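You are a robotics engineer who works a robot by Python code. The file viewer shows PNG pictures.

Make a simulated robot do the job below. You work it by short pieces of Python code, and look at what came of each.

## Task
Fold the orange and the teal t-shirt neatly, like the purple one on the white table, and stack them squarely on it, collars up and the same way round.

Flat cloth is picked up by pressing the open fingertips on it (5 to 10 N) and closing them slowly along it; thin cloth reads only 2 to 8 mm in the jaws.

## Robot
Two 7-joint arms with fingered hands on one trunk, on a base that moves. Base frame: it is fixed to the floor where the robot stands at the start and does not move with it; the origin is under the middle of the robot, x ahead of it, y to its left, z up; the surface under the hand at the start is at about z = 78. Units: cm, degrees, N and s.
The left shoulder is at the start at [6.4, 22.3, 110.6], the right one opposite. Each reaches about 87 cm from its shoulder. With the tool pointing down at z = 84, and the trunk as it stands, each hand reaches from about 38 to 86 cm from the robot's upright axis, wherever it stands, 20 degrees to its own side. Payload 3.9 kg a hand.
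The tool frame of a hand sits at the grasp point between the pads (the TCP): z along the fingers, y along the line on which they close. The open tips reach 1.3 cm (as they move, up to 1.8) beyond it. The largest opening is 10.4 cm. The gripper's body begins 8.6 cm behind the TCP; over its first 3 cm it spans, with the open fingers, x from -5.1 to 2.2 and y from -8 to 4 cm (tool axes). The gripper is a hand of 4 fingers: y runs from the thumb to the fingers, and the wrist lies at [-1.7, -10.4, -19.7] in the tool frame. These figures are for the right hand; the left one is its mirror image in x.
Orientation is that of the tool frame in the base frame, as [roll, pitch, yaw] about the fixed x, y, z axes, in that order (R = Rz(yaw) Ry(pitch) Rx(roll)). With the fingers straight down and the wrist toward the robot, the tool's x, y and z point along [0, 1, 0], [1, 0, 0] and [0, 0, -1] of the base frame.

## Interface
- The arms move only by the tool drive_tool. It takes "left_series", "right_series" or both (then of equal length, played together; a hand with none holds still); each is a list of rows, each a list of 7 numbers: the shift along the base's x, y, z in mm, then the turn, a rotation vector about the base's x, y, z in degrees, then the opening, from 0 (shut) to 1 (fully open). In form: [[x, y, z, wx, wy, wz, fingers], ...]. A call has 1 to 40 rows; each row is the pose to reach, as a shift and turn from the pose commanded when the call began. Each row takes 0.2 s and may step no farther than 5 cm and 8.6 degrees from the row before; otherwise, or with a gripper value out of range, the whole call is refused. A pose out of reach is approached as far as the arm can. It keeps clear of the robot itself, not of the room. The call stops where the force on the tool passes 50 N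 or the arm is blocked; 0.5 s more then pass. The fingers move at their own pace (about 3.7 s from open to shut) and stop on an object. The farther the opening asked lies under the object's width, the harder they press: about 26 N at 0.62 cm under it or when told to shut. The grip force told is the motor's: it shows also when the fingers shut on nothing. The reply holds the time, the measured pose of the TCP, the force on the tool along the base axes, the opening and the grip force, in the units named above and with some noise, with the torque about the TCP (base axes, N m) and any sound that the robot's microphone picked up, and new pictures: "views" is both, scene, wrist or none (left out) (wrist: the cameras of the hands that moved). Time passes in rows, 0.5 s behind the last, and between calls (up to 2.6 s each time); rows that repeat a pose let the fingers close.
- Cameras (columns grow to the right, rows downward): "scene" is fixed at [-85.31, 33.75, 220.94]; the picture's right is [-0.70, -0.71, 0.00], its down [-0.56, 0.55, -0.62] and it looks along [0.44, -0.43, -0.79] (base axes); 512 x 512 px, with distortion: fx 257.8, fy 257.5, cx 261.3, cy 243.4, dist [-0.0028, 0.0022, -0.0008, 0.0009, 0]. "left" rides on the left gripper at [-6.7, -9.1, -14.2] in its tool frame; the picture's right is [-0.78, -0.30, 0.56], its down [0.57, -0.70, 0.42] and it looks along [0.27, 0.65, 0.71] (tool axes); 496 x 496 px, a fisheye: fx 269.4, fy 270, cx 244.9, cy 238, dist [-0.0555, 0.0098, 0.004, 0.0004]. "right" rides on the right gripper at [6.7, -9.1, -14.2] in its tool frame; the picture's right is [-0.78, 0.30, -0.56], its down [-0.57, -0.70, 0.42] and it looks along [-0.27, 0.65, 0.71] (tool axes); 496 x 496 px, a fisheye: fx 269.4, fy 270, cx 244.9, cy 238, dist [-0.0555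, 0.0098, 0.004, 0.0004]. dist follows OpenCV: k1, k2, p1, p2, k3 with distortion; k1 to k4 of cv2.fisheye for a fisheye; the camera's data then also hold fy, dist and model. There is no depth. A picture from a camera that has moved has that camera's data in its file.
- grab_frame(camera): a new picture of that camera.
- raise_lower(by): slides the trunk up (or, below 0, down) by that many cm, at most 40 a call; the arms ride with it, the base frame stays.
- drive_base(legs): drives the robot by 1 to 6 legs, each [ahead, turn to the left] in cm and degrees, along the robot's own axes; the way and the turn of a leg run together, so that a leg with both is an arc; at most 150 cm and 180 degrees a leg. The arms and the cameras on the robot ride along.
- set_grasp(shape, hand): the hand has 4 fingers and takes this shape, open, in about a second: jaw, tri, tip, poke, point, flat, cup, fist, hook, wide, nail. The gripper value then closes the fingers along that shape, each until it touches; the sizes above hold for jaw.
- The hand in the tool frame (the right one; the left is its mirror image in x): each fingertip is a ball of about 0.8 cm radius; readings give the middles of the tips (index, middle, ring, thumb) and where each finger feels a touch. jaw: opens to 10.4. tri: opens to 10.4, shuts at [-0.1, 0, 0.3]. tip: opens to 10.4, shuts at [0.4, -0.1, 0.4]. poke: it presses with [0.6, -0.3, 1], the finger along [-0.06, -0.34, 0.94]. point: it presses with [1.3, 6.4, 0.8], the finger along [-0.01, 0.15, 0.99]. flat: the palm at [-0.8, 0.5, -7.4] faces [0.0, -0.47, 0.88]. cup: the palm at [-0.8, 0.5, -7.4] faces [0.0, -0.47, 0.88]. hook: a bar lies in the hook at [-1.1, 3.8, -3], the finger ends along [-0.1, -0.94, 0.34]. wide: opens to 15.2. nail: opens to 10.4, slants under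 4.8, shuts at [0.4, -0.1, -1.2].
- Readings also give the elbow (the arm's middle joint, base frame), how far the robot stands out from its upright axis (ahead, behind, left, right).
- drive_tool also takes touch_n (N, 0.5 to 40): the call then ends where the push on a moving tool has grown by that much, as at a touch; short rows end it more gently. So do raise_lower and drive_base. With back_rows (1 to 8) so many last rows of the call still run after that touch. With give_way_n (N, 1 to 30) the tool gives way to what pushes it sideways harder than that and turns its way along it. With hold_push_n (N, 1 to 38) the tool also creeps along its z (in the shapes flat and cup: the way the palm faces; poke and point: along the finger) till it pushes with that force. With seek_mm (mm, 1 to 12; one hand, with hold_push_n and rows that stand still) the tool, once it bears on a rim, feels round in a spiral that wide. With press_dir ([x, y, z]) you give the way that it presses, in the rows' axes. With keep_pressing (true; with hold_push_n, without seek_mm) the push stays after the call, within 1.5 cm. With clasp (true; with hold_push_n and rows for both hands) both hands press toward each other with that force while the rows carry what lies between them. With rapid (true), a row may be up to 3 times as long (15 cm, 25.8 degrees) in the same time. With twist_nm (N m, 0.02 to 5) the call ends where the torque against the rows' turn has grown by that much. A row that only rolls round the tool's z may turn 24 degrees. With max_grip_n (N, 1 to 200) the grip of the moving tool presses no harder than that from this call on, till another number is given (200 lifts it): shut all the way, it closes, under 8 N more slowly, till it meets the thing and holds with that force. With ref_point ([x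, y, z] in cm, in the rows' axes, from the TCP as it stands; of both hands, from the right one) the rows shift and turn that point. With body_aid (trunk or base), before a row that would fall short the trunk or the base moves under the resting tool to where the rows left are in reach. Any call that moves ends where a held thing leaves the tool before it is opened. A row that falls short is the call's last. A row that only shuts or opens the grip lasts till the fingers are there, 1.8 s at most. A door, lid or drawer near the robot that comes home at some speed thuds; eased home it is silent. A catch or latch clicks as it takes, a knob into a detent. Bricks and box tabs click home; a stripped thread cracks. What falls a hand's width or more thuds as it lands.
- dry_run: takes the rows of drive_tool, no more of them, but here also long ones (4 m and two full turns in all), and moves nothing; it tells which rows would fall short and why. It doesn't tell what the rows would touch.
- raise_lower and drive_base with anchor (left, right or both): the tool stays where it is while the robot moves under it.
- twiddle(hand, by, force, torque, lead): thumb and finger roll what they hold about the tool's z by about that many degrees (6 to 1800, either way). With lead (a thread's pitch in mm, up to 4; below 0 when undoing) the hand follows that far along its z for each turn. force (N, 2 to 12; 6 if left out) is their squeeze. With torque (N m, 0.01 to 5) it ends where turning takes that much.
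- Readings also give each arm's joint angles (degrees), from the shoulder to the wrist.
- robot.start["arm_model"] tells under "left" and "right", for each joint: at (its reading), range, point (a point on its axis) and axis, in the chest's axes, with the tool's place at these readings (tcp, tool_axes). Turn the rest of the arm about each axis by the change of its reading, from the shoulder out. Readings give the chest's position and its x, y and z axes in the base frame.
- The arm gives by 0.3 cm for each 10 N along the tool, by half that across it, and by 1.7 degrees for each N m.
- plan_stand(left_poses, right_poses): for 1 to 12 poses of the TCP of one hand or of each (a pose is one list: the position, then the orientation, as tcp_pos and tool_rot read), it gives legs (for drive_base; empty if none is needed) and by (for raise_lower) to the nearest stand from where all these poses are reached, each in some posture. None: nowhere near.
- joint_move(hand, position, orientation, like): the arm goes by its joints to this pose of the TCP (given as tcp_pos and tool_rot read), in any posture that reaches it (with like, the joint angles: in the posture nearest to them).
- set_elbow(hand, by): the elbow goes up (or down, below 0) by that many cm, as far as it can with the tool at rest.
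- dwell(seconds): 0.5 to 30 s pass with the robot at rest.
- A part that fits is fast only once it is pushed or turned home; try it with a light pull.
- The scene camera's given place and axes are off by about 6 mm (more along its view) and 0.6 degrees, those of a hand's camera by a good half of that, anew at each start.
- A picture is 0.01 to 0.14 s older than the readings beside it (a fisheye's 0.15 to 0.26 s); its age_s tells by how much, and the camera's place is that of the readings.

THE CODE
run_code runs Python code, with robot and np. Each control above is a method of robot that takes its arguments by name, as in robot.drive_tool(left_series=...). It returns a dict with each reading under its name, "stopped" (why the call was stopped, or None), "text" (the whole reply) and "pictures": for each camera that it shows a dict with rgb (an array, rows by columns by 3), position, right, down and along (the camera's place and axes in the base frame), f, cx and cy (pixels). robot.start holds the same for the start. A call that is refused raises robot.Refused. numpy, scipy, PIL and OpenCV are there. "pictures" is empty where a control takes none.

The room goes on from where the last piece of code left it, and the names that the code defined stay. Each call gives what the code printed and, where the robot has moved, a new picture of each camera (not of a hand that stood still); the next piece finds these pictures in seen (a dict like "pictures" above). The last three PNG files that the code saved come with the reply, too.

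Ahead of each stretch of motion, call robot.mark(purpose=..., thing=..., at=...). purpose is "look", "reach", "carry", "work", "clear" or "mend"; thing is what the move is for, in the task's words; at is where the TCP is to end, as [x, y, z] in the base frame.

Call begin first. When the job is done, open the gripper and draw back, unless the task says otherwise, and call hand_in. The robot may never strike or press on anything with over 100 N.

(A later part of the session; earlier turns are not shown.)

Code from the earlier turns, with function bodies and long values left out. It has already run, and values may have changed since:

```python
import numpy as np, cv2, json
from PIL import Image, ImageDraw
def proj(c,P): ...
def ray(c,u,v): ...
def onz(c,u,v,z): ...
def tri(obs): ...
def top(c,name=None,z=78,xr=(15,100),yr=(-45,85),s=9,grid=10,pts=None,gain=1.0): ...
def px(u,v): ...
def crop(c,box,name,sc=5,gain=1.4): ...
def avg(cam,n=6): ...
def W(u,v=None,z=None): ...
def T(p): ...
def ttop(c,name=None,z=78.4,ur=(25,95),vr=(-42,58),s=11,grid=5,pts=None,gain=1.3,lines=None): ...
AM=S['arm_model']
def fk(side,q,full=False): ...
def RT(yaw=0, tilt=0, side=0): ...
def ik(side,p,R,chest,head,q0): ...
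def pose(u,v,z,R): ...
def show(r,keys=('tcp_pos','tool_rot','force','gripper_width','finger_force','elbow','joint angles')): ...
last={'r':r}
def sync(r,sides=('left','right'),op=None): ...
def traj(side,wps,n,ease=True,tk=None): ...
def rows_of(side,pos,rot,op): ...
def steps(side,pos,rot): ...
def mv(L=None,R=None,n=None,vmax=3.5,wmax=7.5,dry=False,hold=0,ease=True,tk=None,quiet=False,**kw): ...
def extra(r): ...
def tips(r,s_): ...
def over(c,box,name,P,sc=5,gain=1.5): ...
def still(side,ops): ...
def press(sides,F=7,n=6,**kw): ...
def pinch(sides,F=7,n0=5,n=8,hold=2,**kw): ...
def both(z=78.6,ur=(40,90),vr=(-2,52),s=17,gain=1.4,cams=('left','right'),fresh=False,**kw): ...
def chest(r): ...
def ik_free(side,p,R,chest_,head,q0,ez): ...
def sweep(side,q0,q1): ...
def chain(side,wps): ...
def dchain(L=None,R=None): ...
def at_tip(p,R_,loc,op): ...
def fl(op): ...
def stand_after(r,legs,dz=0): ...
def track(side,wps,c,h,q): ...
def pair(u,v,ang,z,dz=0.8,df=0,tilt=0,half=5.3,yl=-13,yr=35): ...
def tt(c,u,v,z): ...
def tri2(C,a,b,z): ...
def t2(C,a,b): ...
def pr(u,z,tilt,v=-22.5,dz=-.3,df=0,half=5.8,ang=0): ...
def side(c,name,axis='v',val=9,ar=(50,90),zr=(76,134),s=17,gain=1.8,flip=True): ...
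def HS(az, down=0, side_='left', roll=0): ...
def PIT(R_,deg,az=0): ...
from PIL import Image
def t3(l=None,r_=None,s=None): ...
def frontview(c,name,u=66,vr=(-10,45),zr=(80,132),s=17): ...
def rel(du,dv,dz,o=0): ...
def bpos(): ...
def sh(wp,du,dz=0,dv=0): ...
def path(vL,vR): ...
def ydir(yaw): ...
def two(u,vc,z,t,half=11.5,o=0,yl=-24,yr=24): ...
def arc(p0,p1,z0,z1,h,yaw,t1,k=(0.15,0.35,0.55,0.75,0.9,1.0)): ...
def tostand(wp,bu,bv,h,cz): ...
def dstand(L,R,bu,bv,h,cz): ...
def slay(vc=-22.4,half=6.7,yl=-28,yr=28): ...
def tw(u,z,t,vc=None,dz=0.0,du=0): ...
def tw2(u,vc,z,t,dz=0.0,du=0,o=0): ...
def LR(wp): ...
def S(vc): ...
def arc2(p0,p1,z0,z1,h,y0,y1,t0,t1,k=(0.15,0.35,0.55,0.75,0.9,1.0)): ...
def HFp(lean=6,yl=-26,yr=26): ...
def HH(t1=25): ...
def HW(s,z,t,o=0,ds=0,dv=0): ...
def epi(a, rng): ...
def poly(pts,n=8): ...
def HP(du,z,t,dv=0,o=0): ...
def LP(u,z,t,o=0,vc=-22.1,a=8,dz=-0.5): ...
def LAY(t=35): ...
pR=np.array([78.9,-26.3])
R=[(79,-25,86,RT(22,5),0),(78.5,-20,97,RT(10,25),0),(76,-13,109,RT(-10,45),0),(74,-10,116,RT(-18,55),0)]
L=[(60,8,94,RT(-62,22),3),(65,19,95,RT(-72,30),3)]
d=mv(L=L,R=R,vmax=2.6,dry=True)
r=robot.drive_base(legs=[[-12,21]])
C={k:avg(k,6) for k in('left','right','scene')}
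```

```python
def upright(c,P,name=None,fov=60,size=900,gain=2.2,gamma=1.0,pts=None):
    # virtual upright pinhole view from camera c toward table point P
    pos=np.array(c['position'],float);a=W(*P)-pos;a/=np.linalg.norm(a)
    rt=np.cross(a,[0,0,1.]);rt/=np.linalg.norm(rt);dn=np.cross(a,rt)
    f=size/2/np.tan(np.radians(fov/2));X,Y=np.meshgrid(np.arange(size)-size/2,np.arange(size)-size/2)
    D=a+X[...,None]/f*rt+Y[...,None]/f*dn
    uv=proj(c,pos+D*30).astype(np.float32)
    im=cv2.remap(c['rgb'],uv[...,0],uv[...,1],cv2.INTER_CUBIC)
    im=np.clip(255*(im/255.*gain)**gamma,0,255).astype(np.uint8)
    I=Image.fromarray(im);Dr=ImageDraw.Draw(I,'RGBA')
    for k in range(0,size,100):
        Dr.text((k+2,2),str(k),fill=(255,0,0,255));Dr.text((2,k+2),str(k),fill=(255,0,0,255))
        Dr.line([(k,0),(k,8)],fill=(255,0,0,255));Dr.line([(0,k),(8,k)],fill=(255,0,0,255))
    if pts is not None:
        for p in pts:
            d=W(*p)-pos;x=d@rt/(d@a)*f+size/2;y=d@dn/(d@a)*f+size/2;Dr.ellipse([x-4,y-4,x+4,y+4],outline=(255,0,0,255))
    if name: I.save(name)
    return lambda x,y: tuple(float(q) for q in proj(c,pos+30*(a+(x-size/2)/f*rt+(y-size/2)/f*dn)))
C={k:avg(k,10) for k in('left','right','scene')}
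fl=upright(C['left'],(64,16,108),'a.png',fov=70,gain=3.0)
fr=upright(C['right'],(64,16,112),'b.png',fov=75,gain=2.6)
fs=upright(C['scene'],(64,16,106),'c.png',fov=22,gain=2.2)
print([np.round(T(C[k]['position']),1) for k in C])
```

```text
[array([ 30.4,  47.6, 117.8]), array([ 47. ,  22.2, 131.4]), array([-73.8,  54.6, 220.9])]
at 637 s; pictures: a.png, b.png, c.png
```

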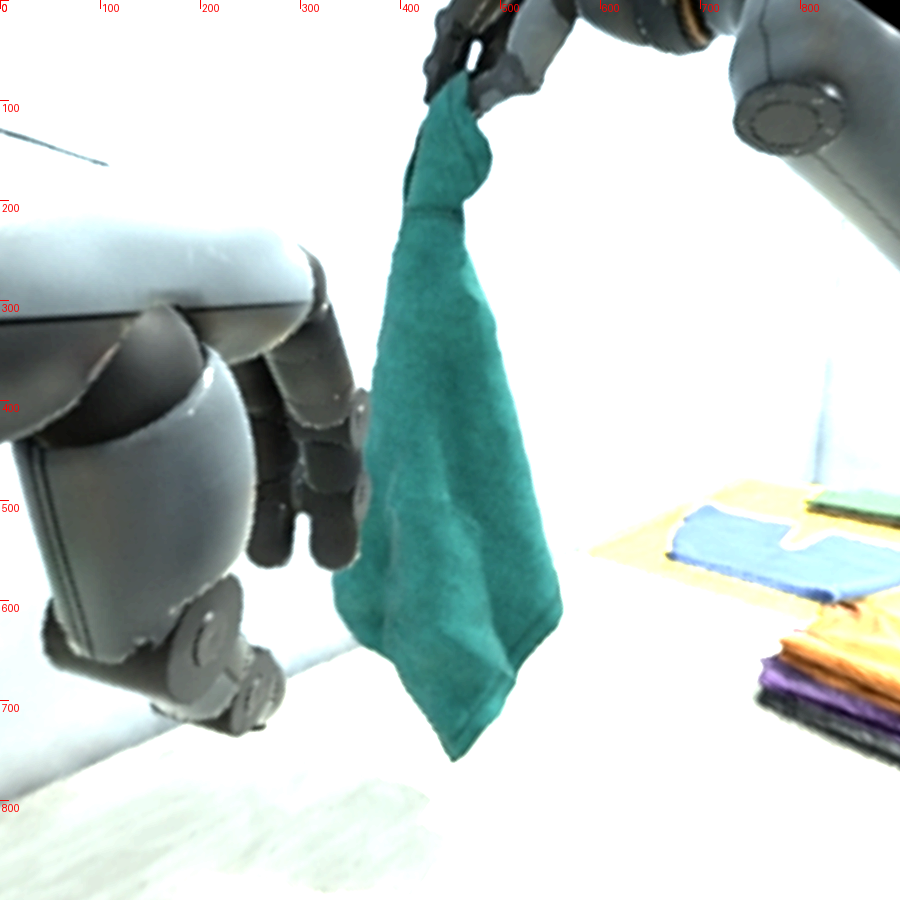

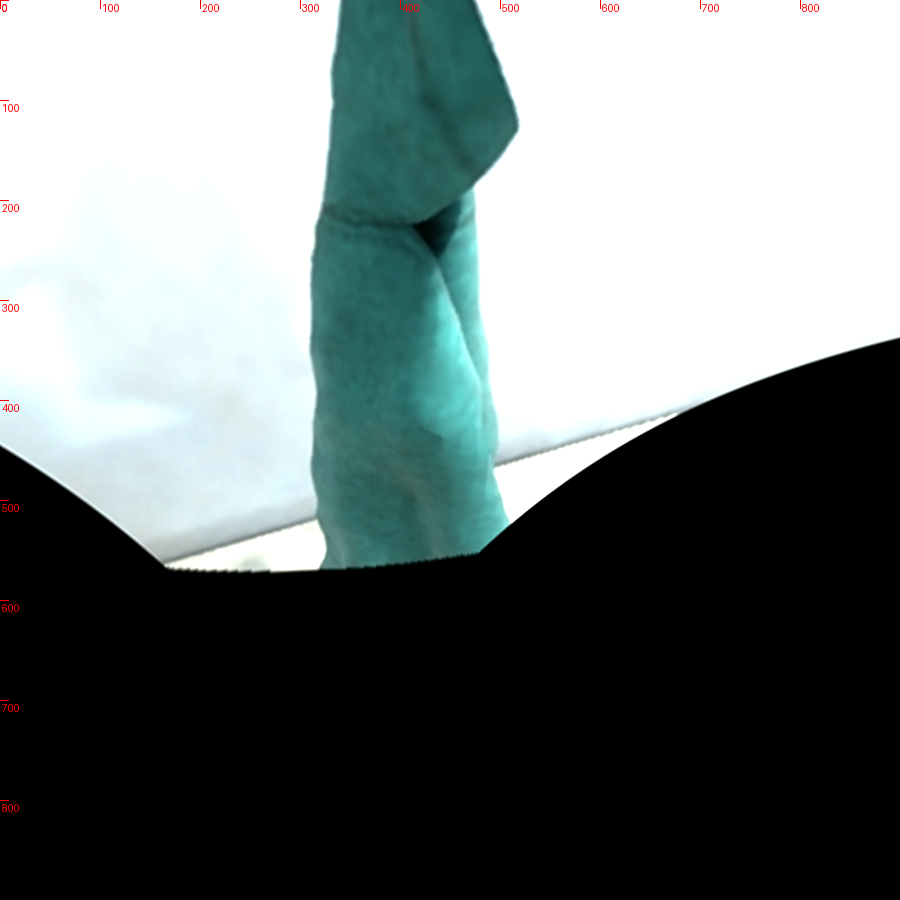

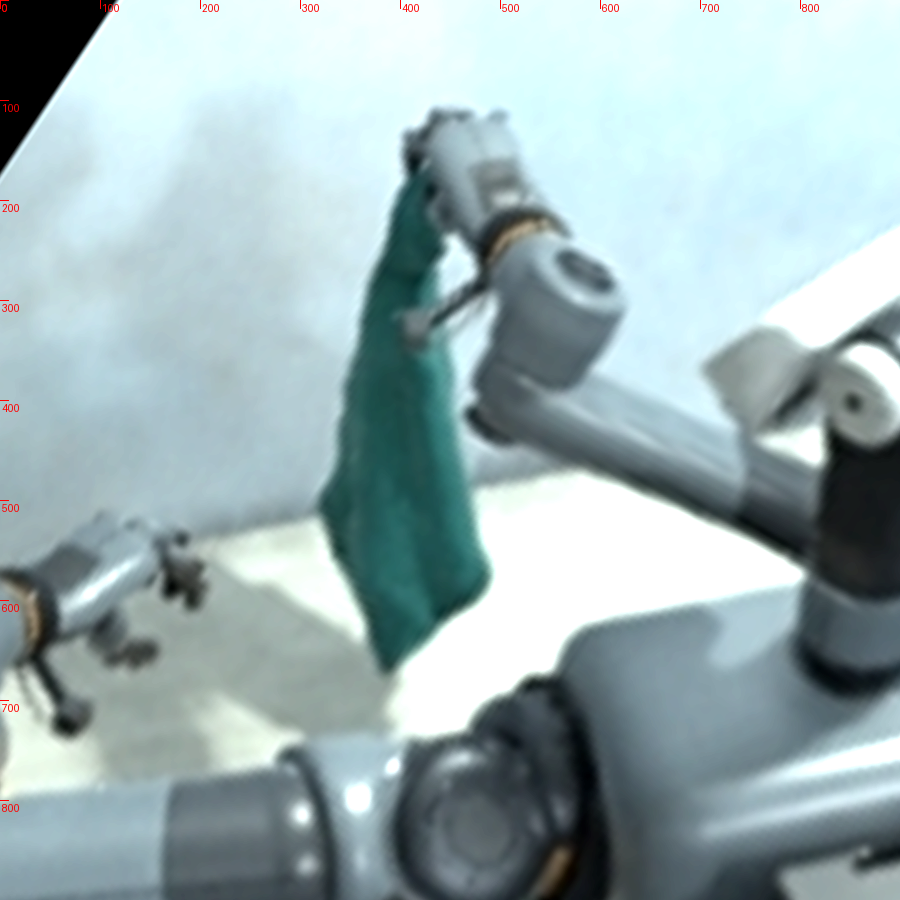

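```python
R=[(62,14,130.5,RT(35,55),0),(60,12,130.5,RT(68,55),0)]
L=[(50,42,106,RT(-42,28),3)]
d=mv(L=L,R=R,vmax=2.0,wmax=5,dry=True)
if 'every row' in d['text']:
    r=mv(L=L,R=R,vmax=2.0,wmax=5)
    C={k:avg(k,10) for k in('left','right','scene')}
    fl=upright(C['left'],(60,12,107),'a.png',fov=70,gain=2.6)
    fs=upright(C['scene'],(60,12,106),'c.png',fov=22,gain=2.2)
```

```text
rows 17 [[0.5, 0.7], [0.5, 4.9]] every row is in reach
left fingertips at the last pose, as now bent (base frame): [[39.1, 51.6, 106.7], [40.0, 53.4, 106.7], [40.8, 55.2, 107.0], [35.8, 54.3, 104.7]]
right fingertips at the last pose, as now bent (base frame): [[54.2, 27.9, 131.2], [56.1, 27.6, 131.2], [57.9, 27.1, 131.0], [55.0, 26.8, 130.3]]
t 641.1 stopped: None base [-4.59, 9.44, 15.2] chest [-4.58, 9.67, 130.47]
left T [ 49.99  42.03 106.  ] rot [151.8, 0.2, 62.7] F [-0.1, -0.1, 0.5] w 3.02 ff 0.1 elb [  6.  62. 134.] q [-4.4, 99.5, -30.1, 113.6, 18.9, 20.9, 55.6]
right T [ 60.01  11.97 130.51] rot [124.8, -0.2, 172.8] F [-0.1, 0.1, 0.2] w 0.61 ff 25.5 elb [ 27. -32. 135.] q [78.8, 70.2, -80.6, 107.0, 45.9, 20.1, 47.2]
at 642 s; pictures: scene, right, left, a.png, c.png
```

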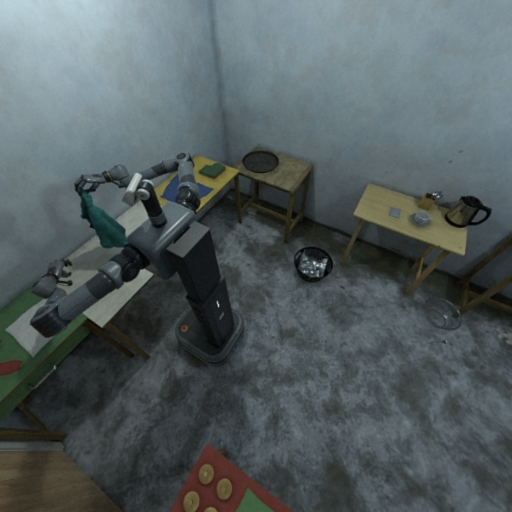

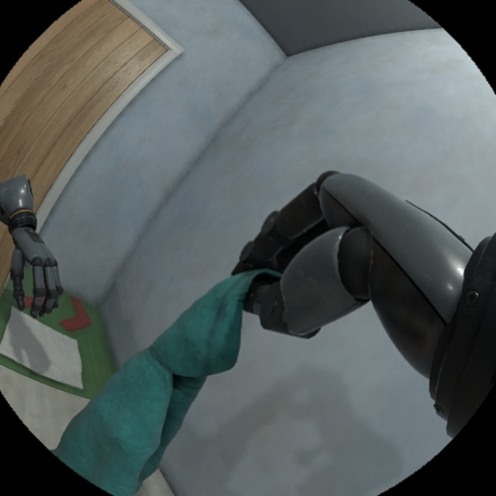

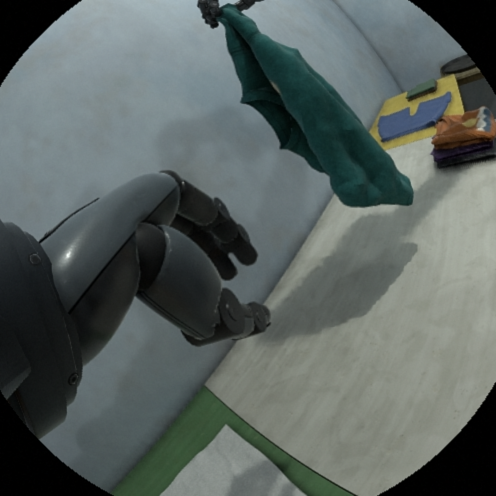

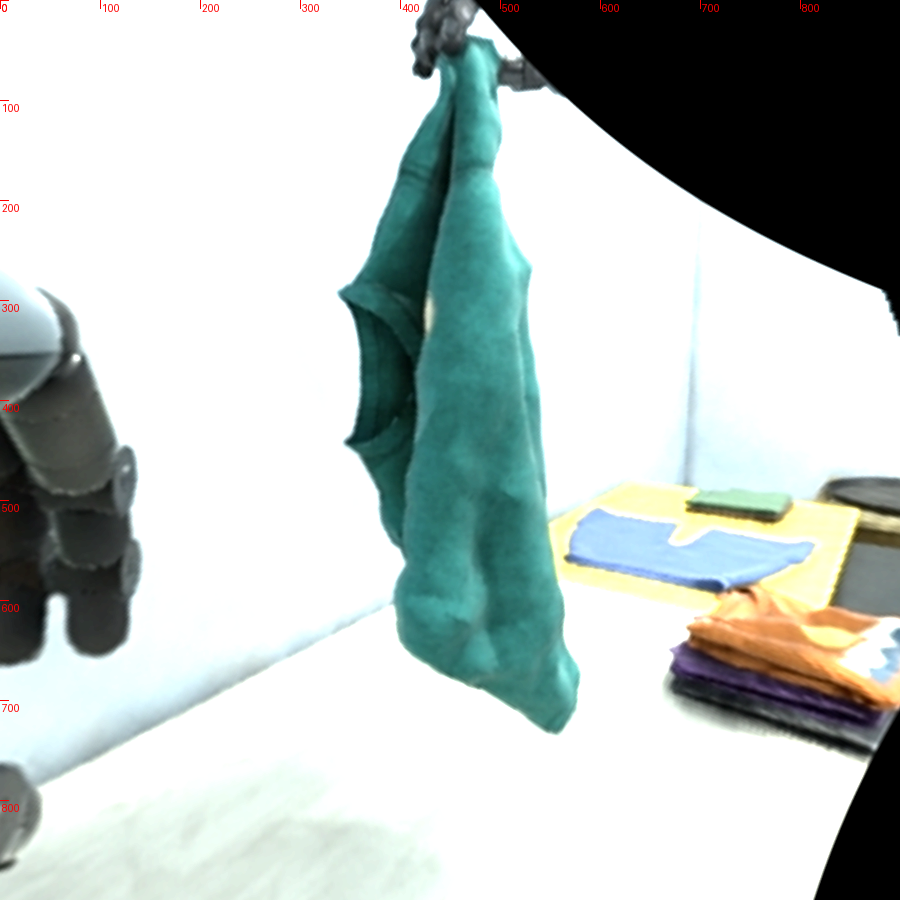

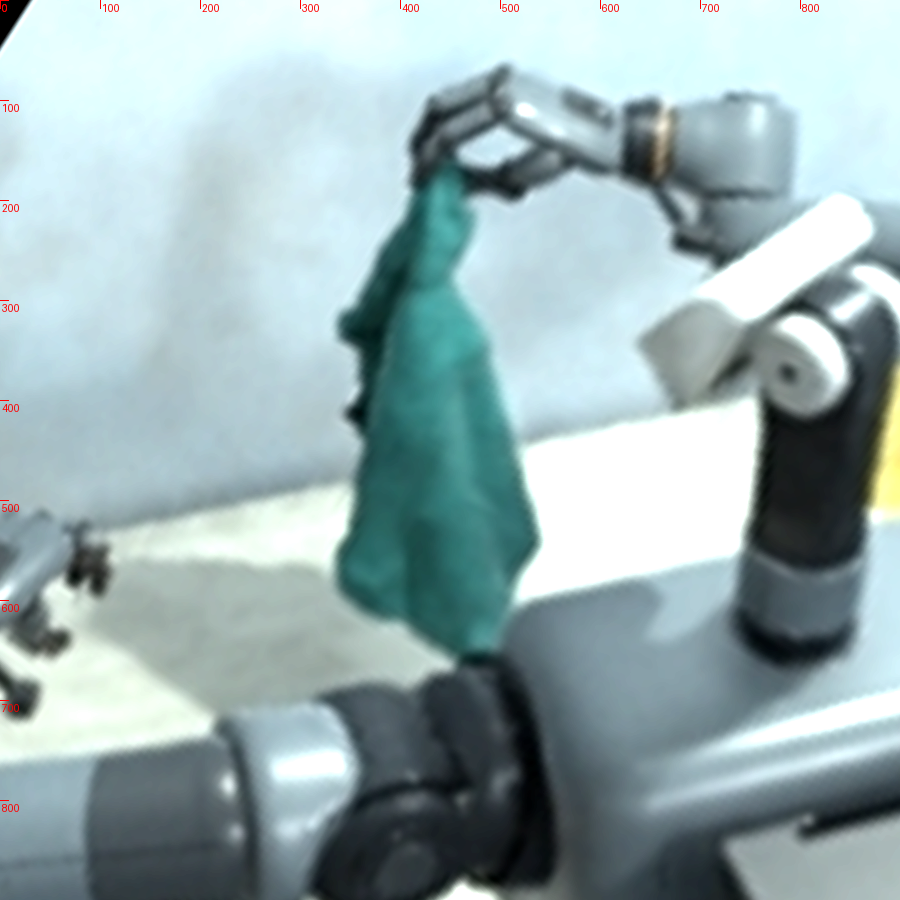

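```python
for k,(a,b) in {'upper tip':((340,293),(340,325)),'lower tip':((345,440),(347,412)),'armhole front':((475,167),(430,283)),'left lobe':((398,615),(338,570)),'bottom':((558,732),(470,660)),'right bump':((530,268),(490,335))}.items():
    print(k,t3(l=fl(*a),s=fs(*b)))
cl=np.array(C['left']['position'])
def at_u(f,x,y,u,cam='left'):
    c=C[cam];d=ray(c,*f(x,y));d=d[1] if isinstance(d,tuple) else d;p=np.array(c['position']);t=(u-T(p)[0])/(T(p+d)[0]-T(p)[0]);return np.round(T(p+t*d),1)
for xy in [(345,440),(365,475),(385,515),(400,545),(410,500),(405,160),(370,250)]: print(xy,[at_u(fl,*xy,u).tolist() for u in(62,65,68)])
f2=upright(C['left'],(64,15,100),'a.png',fov=30,gain=3.2)
print(np.round(T(cl),1))
```

```text
upper tip (array([ 63.1,  19.4, 117.3]), np.float64(2.7))
lower tip (array([ 63.4,  19. , 108.5]), np.float64(3.0))
armhole front (array([ 56.8,  14.3, 124.4]), np.float64(1.9))
left lobe (array([55.8, 22.5, 99.9]), np.float64(0.2))
bottom (array([51.2, 13.1, 90.6]), np.float64(3.3))
right bump (array([ 55.7,   9.9, 119.2]), np.float64(3.5))
(345, 440) [[62.0, 19.9, 108.5], [65.0, 17.0, 107.8], [68.0, 14.0, 107.2]]
(365, 475) [[62.0, 18.3, 106.1], [65.0, 15.1, 105.2], [68.0, 12.0, 104.3]]
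(385, 515) [[62.0, 16.5, 103.1], [65.0, 13.2, 101.9], [68.0, 9.8, 100.7]]
(400, 545) [[62.0, 15.0, 100.7], [65.0, 11.5, 99.2], [68.0, 8.1, 97.7]]
(410, 500) [[62.0, 13.9, 103.6], [65.0, 10.3, 102.4], [68.0, 6.7, 101.3]]
(405, 160) [[62.0, 14.0, 125.5], [65.0, 10.5, 126.7], [68.0, 6.9, 128.0]]
(370, 250) [[62.0, 17.4, 119.7], [65.0, 14.2, 120.3], [68.0, 11.0, 120.9]]
[ 34.5  46.9 114.2]
at 642 s; pictures: a.png
```

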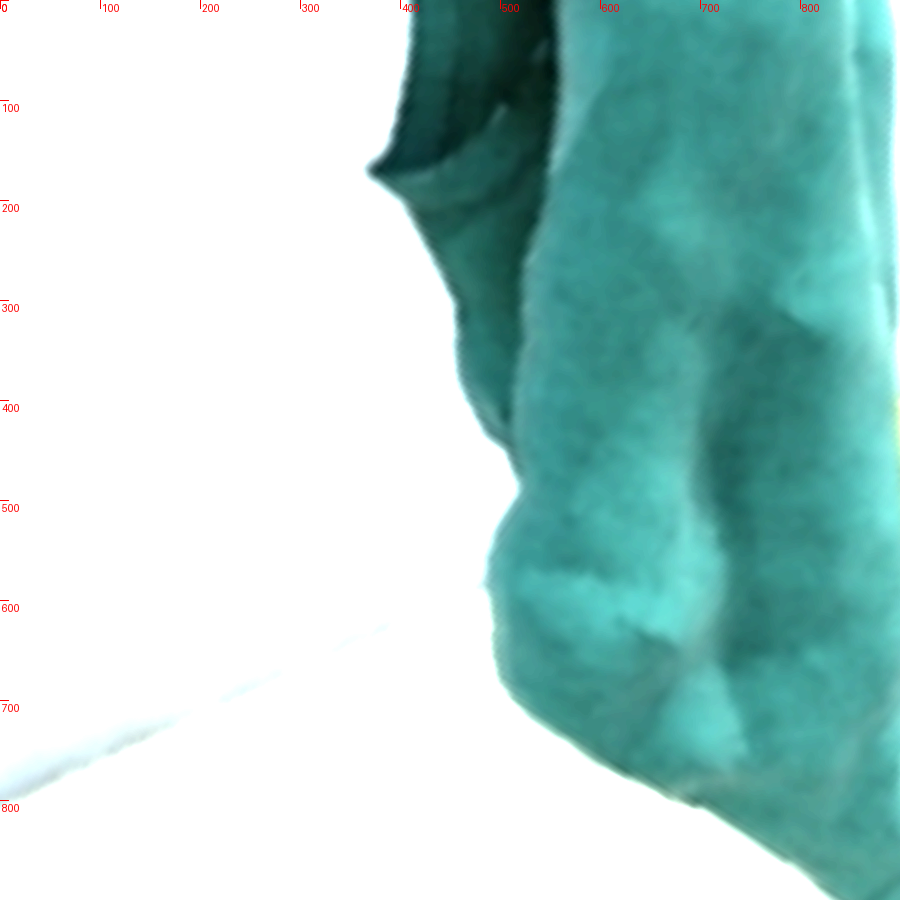

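```python
L=[(58,36,105,RT(-30,12,-45),4),(65.8,24.5,103,RT(-18,0,-85),4.5)]
d=mv(L=L,vmax=2.2,wmax=7,dry=True)
print(dchain(L+[(62.5,14,103,RT(-18,0,-85),4.5)],None))
if 'every row' in d['text']:
    robot.mark(purpose="reach",thing="shoulder of the teal t-shirt",at=list(W(62.5,14,103)))
    C0=C
    r=mv(L=L,vmax=2.2,wmax=7)
    C={k:avg(k,8) for k in('left','right','scene')}
    tp=[T(p) for p in tips(r,'left')];print(np.round(tp,1),np.round(T(C['left']['position']),1))
    fl2=upright(C['left'],(63,16,104),'a.png',fov=70,gain=2.8,pts=tp)
    fs2=upright(C['scene'],(60,12,106),'c.png',fov=22,gain=2.2)
```

```text
rows 17 [[1.9, 6.7]] every row is in reach
left fingertips at the last pose, as now bent (base frame): [[59.6, 40.0, 103.9], [59.6, 40.1, 101.9], [59.6, 40.6, 99.9], [55.0, 40.4, 103.0]]
['every row is in reach']
True
t 645.9 stopped: None base [-4.59, 9.44, 15.2] chest [-4.59, 9.65, 130.48]
left T [ 65.81  24.47 103.01] rot [-177.4, 84.8, 89.6] F [0.0, 0.1, 0.8] w 4.44 ff 0.2 elb [ 30.  40. 117.] q [54.6, 28.8, -83.1, 18.0, 14.4, 75.4, 143.5]
right T [ 59.99  11.99 130.52] rot [124.8, -0.2, 172.9] F [-0.2, 0.0, 0.0] w 0.61 ff 25.8 elb [ 27. -32. 135.] q [78.8, 70.2, -80.5, 107.0, 45.8, 20.0, 47.3]
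[[ 68.5  23.2 103.9]
 [ 68.7  23.2 101.9]
 [ 68.7  23.7  99.8]
 [ 62.8  25.1 103. ]] [ 61.3  40.1 111. ]
at 647 s; pictures: scene, left, a.png, c.png
```

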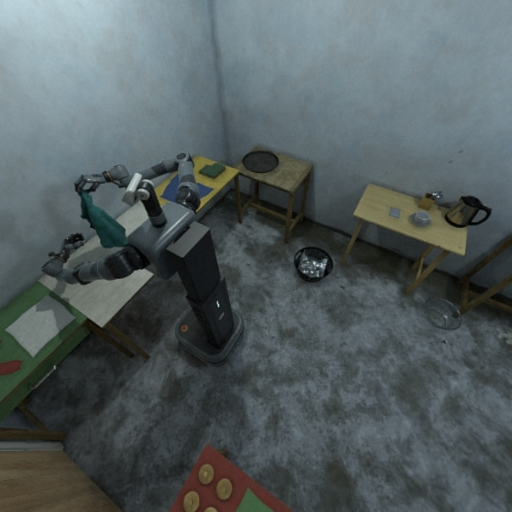

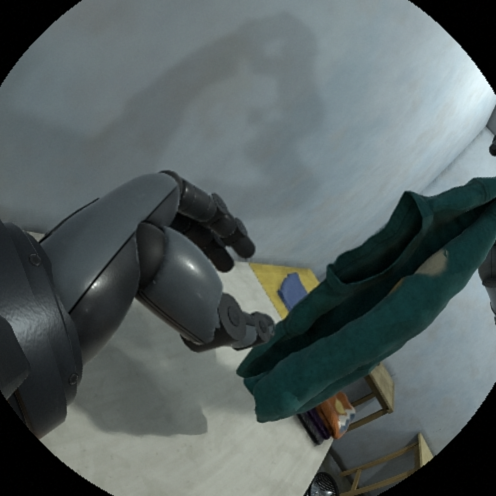

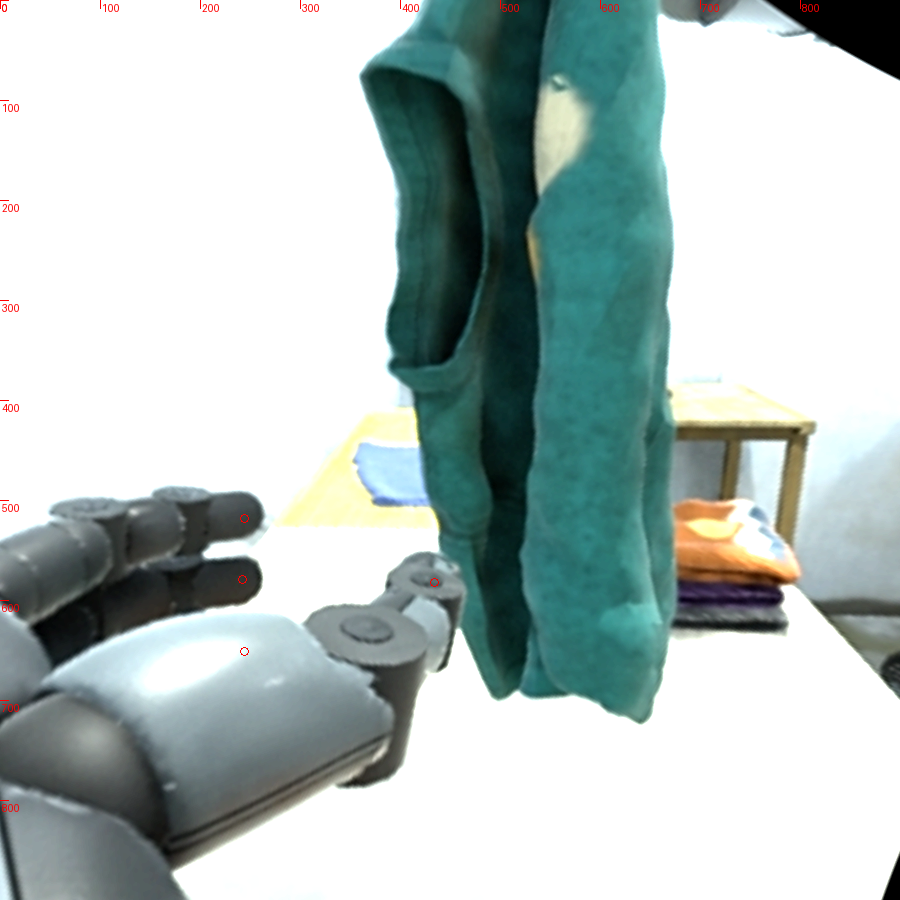

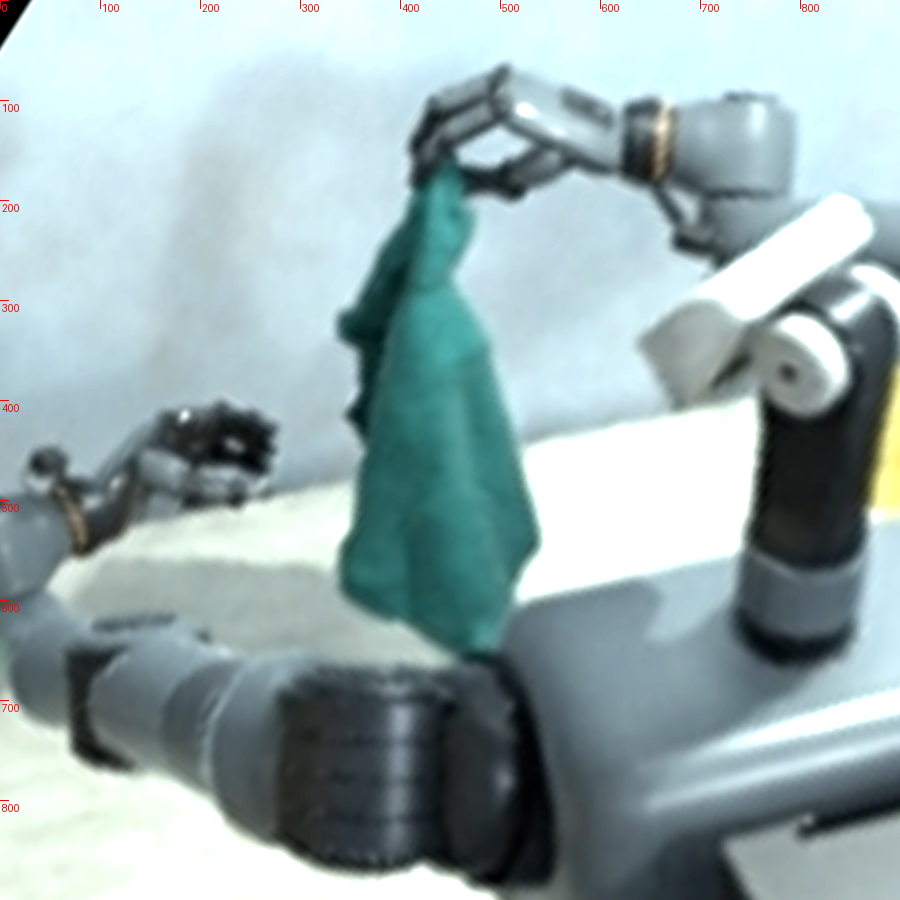

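```python
def tt(*obs):
    P,e=tri(list(obs));return np.round(T(P),1),np.round(np.abs(e).max(),1)
print('upper tip',tt((C0['left'],*fl(340,293)),(C['left'],*fl2(362,75))))
print('lower tip',tt((C0['left'],*fl(345,440)),(C['left'],*fl2(390,366))))
print('armhole',tt((C0['left'],*f2(500,443)),(C['left'],*fl2(441,536))))
for a in [(415,215),(455,300),(460,370),(480,425)]:
    best=min([(tt((C0['left'],*f2(*a)),(C['left'],*fl2(*b)))[::-1]+(b,)) for b in poly([(400,380),(415,398),(420,450),(430,500),(441,536),(460,600)],10)],key=lambda x:x[0]);print(a,best)
for s_ in('left','right'): print([ (j['range']) for j in robot.start['arm_model'][s_]['joints']] if 'joints' in robot.start['arm_model'][s_] else robot.start['arm_model'][s_].keys())
```

```text
upper tip (array([ 66. ,  16. , 117.3]), np.float64(1.3))
lower tip (array([ 65.2,  16.8, 107.6]), np.float64(1.8))
armhole (array([63.6, 13.6, 99.6]), np.float64(2.6))
(415, 215) (np.float64(0.1), array([ 64.8,  15.5, 106.4]), (np.float64(406.0), np.float64(387.2)))
(455, 300) (np.float64(0.2), array([ 64.4,  14.4, 104. ]), (np.float64(419.0), np.float64(439.6)))
(460, 370) (np.float64(0.4), array([ 64.1,  14.4, 102.2]), (np.float64(426.0), np.float64(480.0)))
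(480, 425) (np.float64(0.2), array([ 63.8,  14. , 100.5]), (np.float64(434.4), np.float64(514.4)))
dict_keys(['at', 'range', 'point', 'axis', 'slides', 'tcp', 'tool_axes'])
dict_keys(['at', 'range', 'point', 'axis', 'slides', 'tcp', 'tool_axes'])
at 647 s; pictures: none, as the robot has not moved
```

```python
r=last['r'];c=np.array(r['chest position']);h=r['robot x, y, heading'][2]
print(AM['left']['range']);print(AM['right']['range'])
qL=r['left_joint angles'];qR=r['right_joint angles']
wl=[(63,13.2,101.5,RT(-28,0,-80)),(63,22,110,RT(-20,20,-50)),(64,30,118,RT(-10,40,-10)),(68,30,114,RT(0,40,0)),(55,30,100,RT(0,30,0)),(40,30,85,RT(0,20,0))]
print('now');track('left',wl,c,h,qL)
print('normal');track('left',wl,c,h,[40,30,-40,90,0,-60,40])
print('normal2');track('left',wl,c,h,[30,60,0,90,-90,-60,40])
wr=[(60,12,130.5,RT(68,55)),(62,5,124,RT(40,50)),(64,-2,118,RT(10,45)),(68,-2,114,RT(0,40)),(55,-2,100,RT(0,30)),(40,-2,85,RT(0,20))]
track('right',wr,c,h,qR)
print(dchain([w+(0,) for w in wl],[wr[0]+(0,)]+[w+(0,) for w in wr[1:]]))
```

```text
[[-66.0, 170.0], [-23.0, 147.0], [-147.0, 147.0], [2.0, 144.0], [-164.0, 164.0], [-115.0, 115.0], [-172.0, 172.0]]
[[-66.0, 170.0], [-23.0, 147.0], [-147.0, 147.0], [2.0, 144.0], [-164.0, 164.0], [-115.0, 115.0], [-172.0, 172.0]]
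now
    l [ 63.  13. 102.] [ 57.  26. -85.  28.   8.  68. 141.] 0.0 elb [ 31.  39. 117.] wrist rel [ 65.  25. -27.]
    l [ 63  22 110] [ 49.  62. -65.  80. -10.  31. 127.] 0.0 elb [ 24.  54. 123.] wrist rel [ 58.  31. -13.]
    l [ 64  30 118] [ 52.  84. -68. 112. -19. -22. 117.] 0.0 elb [ 18.  59. 131.] wrist rel [47. 28. -5.]
    l [ 68  30 114] [ 57.  70. -75. 108. -10. -49. 104.] 0.0 elb [ 23.  56. 128.] wrist rel [49. 21. -8.]
    l [ 55  30 100] [ 43.  74. -83. 120. -23. -56. 112.] 0.0 elb [ 19.  58. 125.] wrist rel [ 38.  21. -19.]
    l [40 30 85] [ 27.  70. -93. 117. -40. -61. 122.] 0.0 elb [ 14.  58. 120.] wrist rel [ 26.  21. -31.]
normal
    l [ 63.  13. 102.] [ 47.   6.  15.  43.  80. -83.  -6.] 0.0 elb [ 29.  33. 113.] wrist rel [ 65.  25. -27.]
    l [ 63  22 110] [ 30.   7.  14.  91.  65. -79.  -5.] 0.0 elb [ 23.  35. 107.] wrist rel [ 58.  31. -13.]
    l [ 64  30 118] [ 20.   2.   5. 118.  20. -61.  -5.] 0.0 elb [ 18.  33. 104.] wrist rel [47. 28. -5.]
    l [ 68  30 114] [ 21.  -9.   0. 105. -13. -48.   4.] 0.0 elb [ 18.  28. 105.] wrist rel [49. 21. -8.]
    l [ 55  30 100] [-10. -10. -11. 119. -15. -44.   2.] 0.0 elb [  3.  27. 102.] wrist rel [ 38.  21. -19.]
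    l [40 30 85] [-39.  -8. -18. 119. -14. -27.   1.] 0.0 elb [-10.  26. 106.] wrist rel [ 26.  21. -31.]
normal2
    l [ 63.  13. 102.] [  70.   24.  -96.   20. -161.  -72.  -30.] 0.0 elb [ 34.  36. 122.] wrist rel [ 65.  25. -27.]
    l [ 63  22 110] [  83.   66.  -99.   78. -161.  -33.  -58.] 0.0 elb [ 28.  52. 135.] wrist rel [ 58.  31. -13.]
    l [ 64  30 118] [  72.   87.  -72.  113. -161.   22.  -90.] 0.0 elb [ 19.  58. 137.] wrist rel [47. 28. -5.]
    l [ 68  30 114] [  46.   66.  -40.  105. -161.   47. -117.] 1.2 elb [ 23.  56. 125.] wrist rel [50. 22. -7.]
    l [ 55  30 100] [  -6.   26.   -1.  118. -161.   43. -169.] 1.8 elb [  5.  45. 104.] wrist rel [ 39.  23. -18.]
    l [40 30 85] [ -30.   29.   -7.  118. -161.   27. -169.] 2.5 elb [ -8.  45. 107.] wrist rel [ 26.  24. -30.]
    r [ 60.  12. 130.] [ 79.  70. -81. 107.  45.  20.  48.] 0.0 elb [ 27. -32. 135.] wrist rel [ 55. -20.   3.]
    r [ 62   5 124] [ 38.  61. -43. 116.  11. -17.  59.] 0.0 elb [ 22. -34. 121.] wrist rel [ 48. -21.  -2.]
    r [ 64  -2 118] [ 29.  51. -40. 116. -12. -47.  71.] 0.0 elb [ 20. -32. 115.] wrist rel [ 45. -18.  -6.]
    r [ 68  -2 114] [ 35.  42. -44. 105. -14. -57.  72.] 0.0 elb [ 24. -28. 114.] wrist rel [ 49. -14.  -8.]
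    r [ 55  -2 100] [ 15.  46. -51. 117. -25. -60.  79.] 0.0 elb [ 14. -30. 110.] wrist rel [ 38. -14. -19.]
    r [40 -2 85] [ -3.  48. -62. 114. -44. -57.  94.] 0.0 elb [  5. -31. 109.] wrist rel [ 25. -14. -31.]
['every row is in reach']
True
at 647 s; pictures: scene
```

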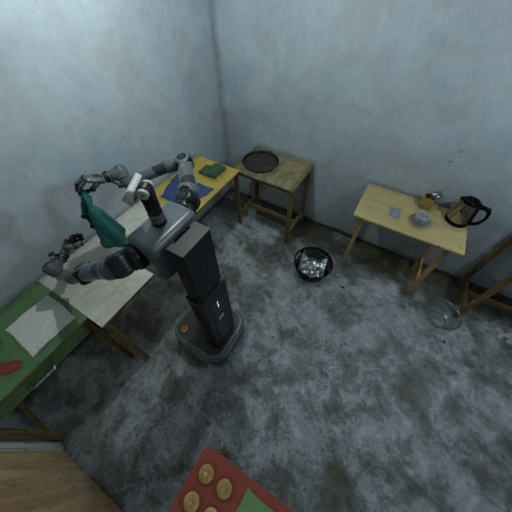

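```python
L=[(66.0,19,101.8,RT(-25,0,-83),3.3),(63.3,13.4,101.6,RT(-28,0,-82),3.3)]
d=mv(L=L,vmax=1.4,dry=True)
if 'every row' in d['text']:
    r=mv(L=L,vmax=1.4)
    C1=C
    C={k:avg(k,6) for k in('left','right','scene')}
    tp=[T(p) for p in tips(r,'left')];print(np.round(tp,1))
    fl3=upright(C['left'],(63,14,103),'a.png',fov=60,gain=2.8,pts=tp)
    fs3=upright(C['scene'],(60,12,106),'c.png',fov=22,gain=2.2)
```

```text
rows 11 [[1.3, 1.6]] left hand would fall short: row 3, 4, 5, 6, 7, 8 (row 3: joint 3 at its end (1 is at the shoulder); short by 1.1 cm and 1.0 degrees; another posture of the arm reaches the last pose; with body_aid the robot looks for a place from which the rows are in reach)
left fingertips at the last pose, as now bent (base frame): [[60.5, 28.0, 102.4], [60.7, 28.3, 100.5], [60.7, 28.9, 98.4], [54.6, 29.6, 101.6]]
at 647 s; pictures: scene
```

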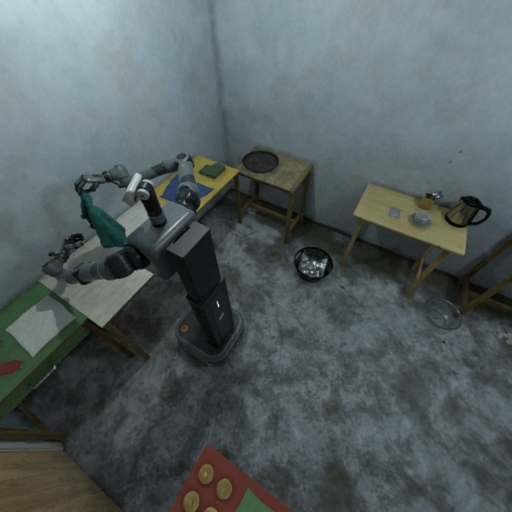

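```python
L=[(65.6,19,102.6,RT(-21,0,-77),3.3),(63.3,13.4,101.7,RT(-25,0,-74),3.3)]
d=mv(L=L,vmax=1.4,dry=True)
if 'every row' in d['text']:
    r=mv(L=L,vmax=1.4)
    C1=C
    C={k:avg(k,6) for k in('left','right','scene')}
    tp=[T(p) for p in tips(r,'left')];print(np.round(tp,1))
    fl3=upright(C['left'],(63,14,103),'a.png',fov=60,gain=2.8,pts=tp)
    fs3=upright(C['scene'],(60,12,106),'c.png',fov=22,gain=2.2)
```

```text
rows 11 [[1.3, 1.9]] every row is in reach
left fingertips at the last pose, as now bent (base frame): [[60.6, 28.1, 102.5], [60.8, 28.6, 100.5], [60.8, 29.5, 98.6], [54.6, 29.5, 101.6]]
t 649.8 stopped: None base [-4.59, 9.44, 15.2] chest [-4.56, 9.63, 130.54]
left T [ 63.28  13.37 101.66] rot [-179.3, 73.7, 80.8] F [-0.2, 0.0, 0.5] w 3.22 ff 0.0 elb [ 30.  43. 119.] q [56.9, 34.5, -83.0, 44.0, 3.6, 54.9, 140.1]
right T [ 60.02  11.97 130.5 ] rot [124.8, -0.2, 172.8] F [-0.1, -0.2, 0.3] w 0.61 ff 25.9 elb [ 27. -32. 135.] q [78.7, 70.2, -80.5, 107.1, 45.8, 20.0, 47.2]
[[ 65.3  11.7 102.4]
 [ 65.5  12.2 100.5]
 [ 65.8  13.1  98.5]
 [ 60.9  14.1 101.6]]
at 650 s; pictures: scene, left, a.png, c.png
```

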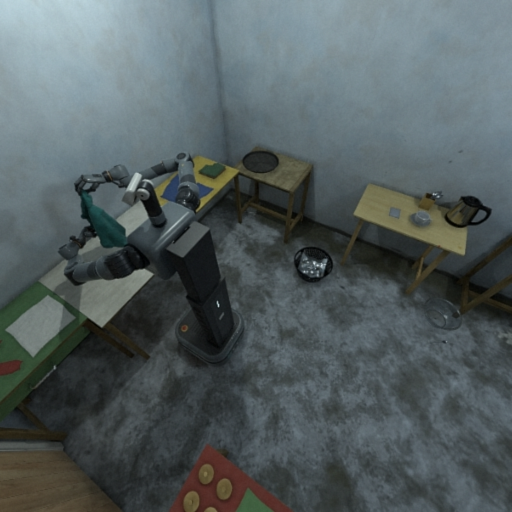

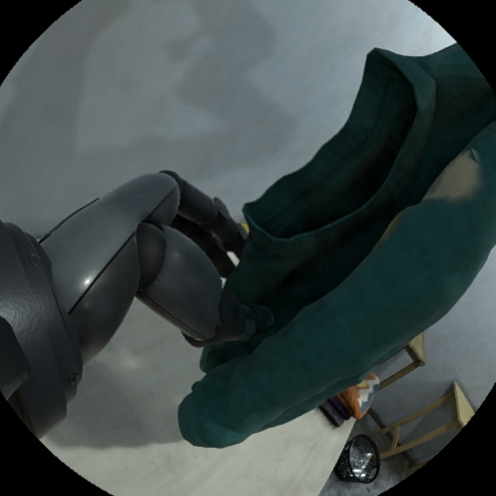

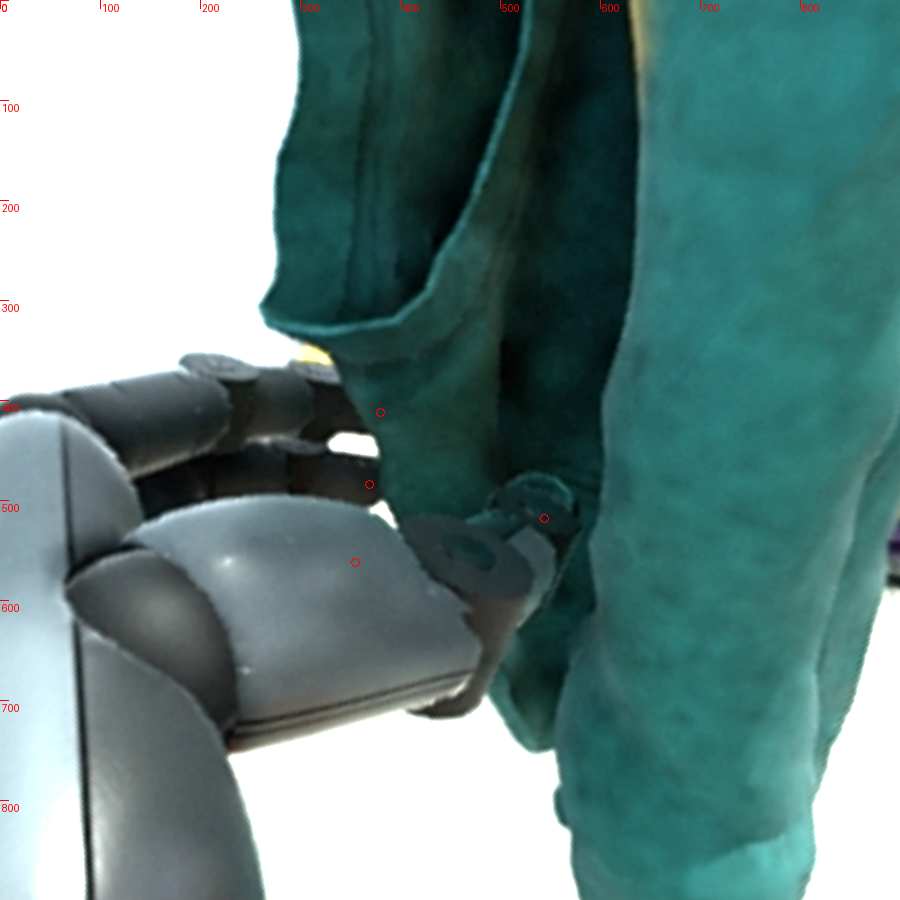

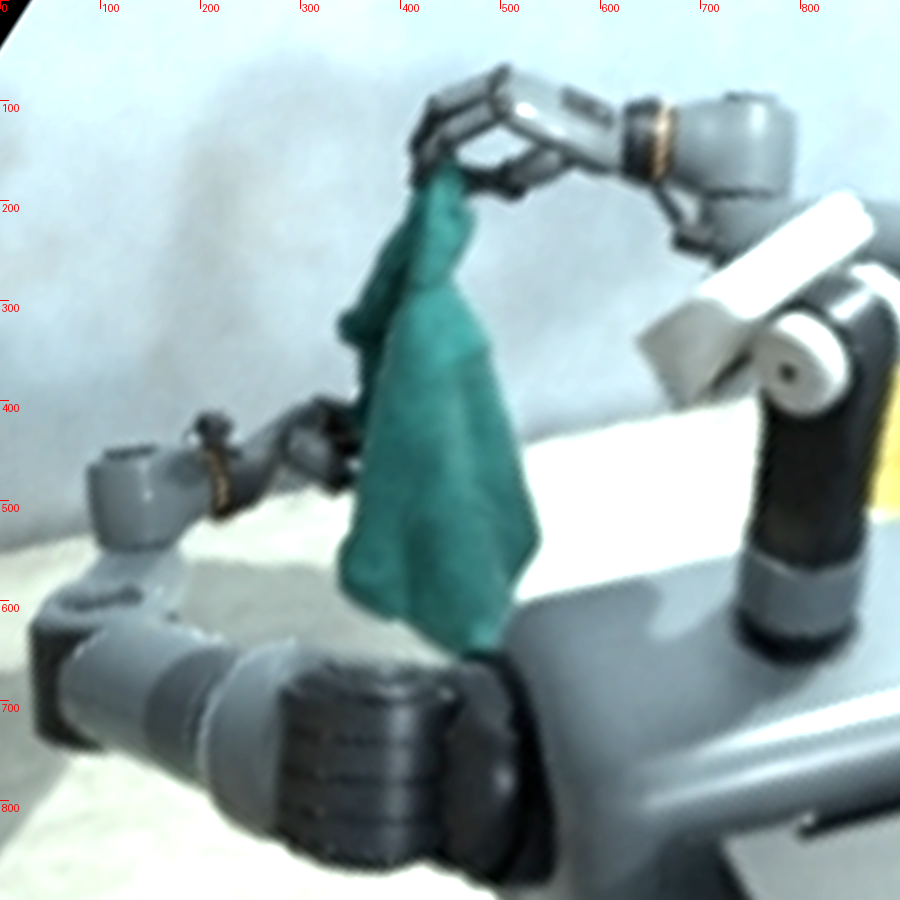

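```python
r=mv(L=[(63.0,12.9,101.7,RT(-25,0,-74),0)],n=7,hold=2,ease=False)
L=[(63,19,105,RT(-22,8,-62),0),(63,26,112,RT(-15,22,-40),0),(63,29.5,121,RT(-10,38,-15),0)]
R=[(61,7,128,RT(66,53),0),(62,3.5,123,RT(63,50),0),(62.5,1.8,117.5,RT(60,45),0)]
d=mv(L=L,R=R,vmax=2.0,wmax=6,dry=True)
if r['left_gripper_width']>0.05 and 'every row' in d['text']:
    robot.mark(purpose="work",thing="spread the teal t-shirt",at=list(W(63,29.5,121)))
    r=mv(L=L,R=R,vmax=2.0,wmax=6)
    C={k:avg(k,8) for k in('left','right','scene')}
    fl=upright(C['left'],(63,15,108),'a.png',fov=100,gain=2.4)
    fr=upright(C['right'],(63,15,108),'b.png',fov=100,gain=2.4)
    fs=upright(C['scene'],(63,15,104),'c.png',fov=22,gain=2.2)
```

```text
t 652.7 stopped: None base [-4.59, 9.44, 15.2] chest [-4.56, 9.63, 130.54]
left T [ 63.03  12.89 101.71] rot [-179.3, 73.7, 80.8] F [-0.3, 0.1, 0.4] w 0.52 ff 26.4 elb [ 30.  43. 119.] q [56.7, 34.9, -82.7, 45.5, 3.4, 53.7, 140.1]
right T [ 60.01  11.97 130.51] rot [124.8, -0.2, 172.9] F [-0.1, -0.2, 0.2] w 0.61 ff 26.2 elb [ 27. -32. 135.] q [78.7, 70.2, -80.5, 107.1, 45.8, 20.0, 47.2]
rows 21 [[1.9, 5.3], [1.2, 1.0]] every row is in reach
left fingertips at the last pose, as now bent (base frame): [[54.3, 43.9, 121.5], [54.4, 45.8, 121.2], [54.0, 47.6, 120.6], [53.1, 44.7, 120.9]]
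right fingertips at the last pose, as now bent (base frame): [[59.4, 18.8, 117.9], [61.2, 18.3, 118.1], [63.0, 17.5, 117.9], [60.1, 17.5, 117.3]]
t 658.6 stopped: None base [-4.59, 9.44, 15.2] chest [-4.57, 9.65, 130.52]
left T [ 63.01  29.52 120.96] rot [140.9, 11.7, 85.7] F [-0.2, -0.2, 0.1] w 0.26 ff 26.7 elb [ 17.  60. 134.] q [60.6, 88.8, -74.3, 113.8, -16.1, -16.3, 122.9]
right T [ 62.42   1.7  117.52] rot [134.7, 0.1, 165.0] F [0.1, 0.1, 0.8] w 0.61 ff 26.0 elb [ 24. -35. 134.] q [72.2, 75.9, -89.5, 103.6, 42.0, 23.2, 43.4]
at 659 s; pictures: scene, right, left, a.png, b.png, c.png
```

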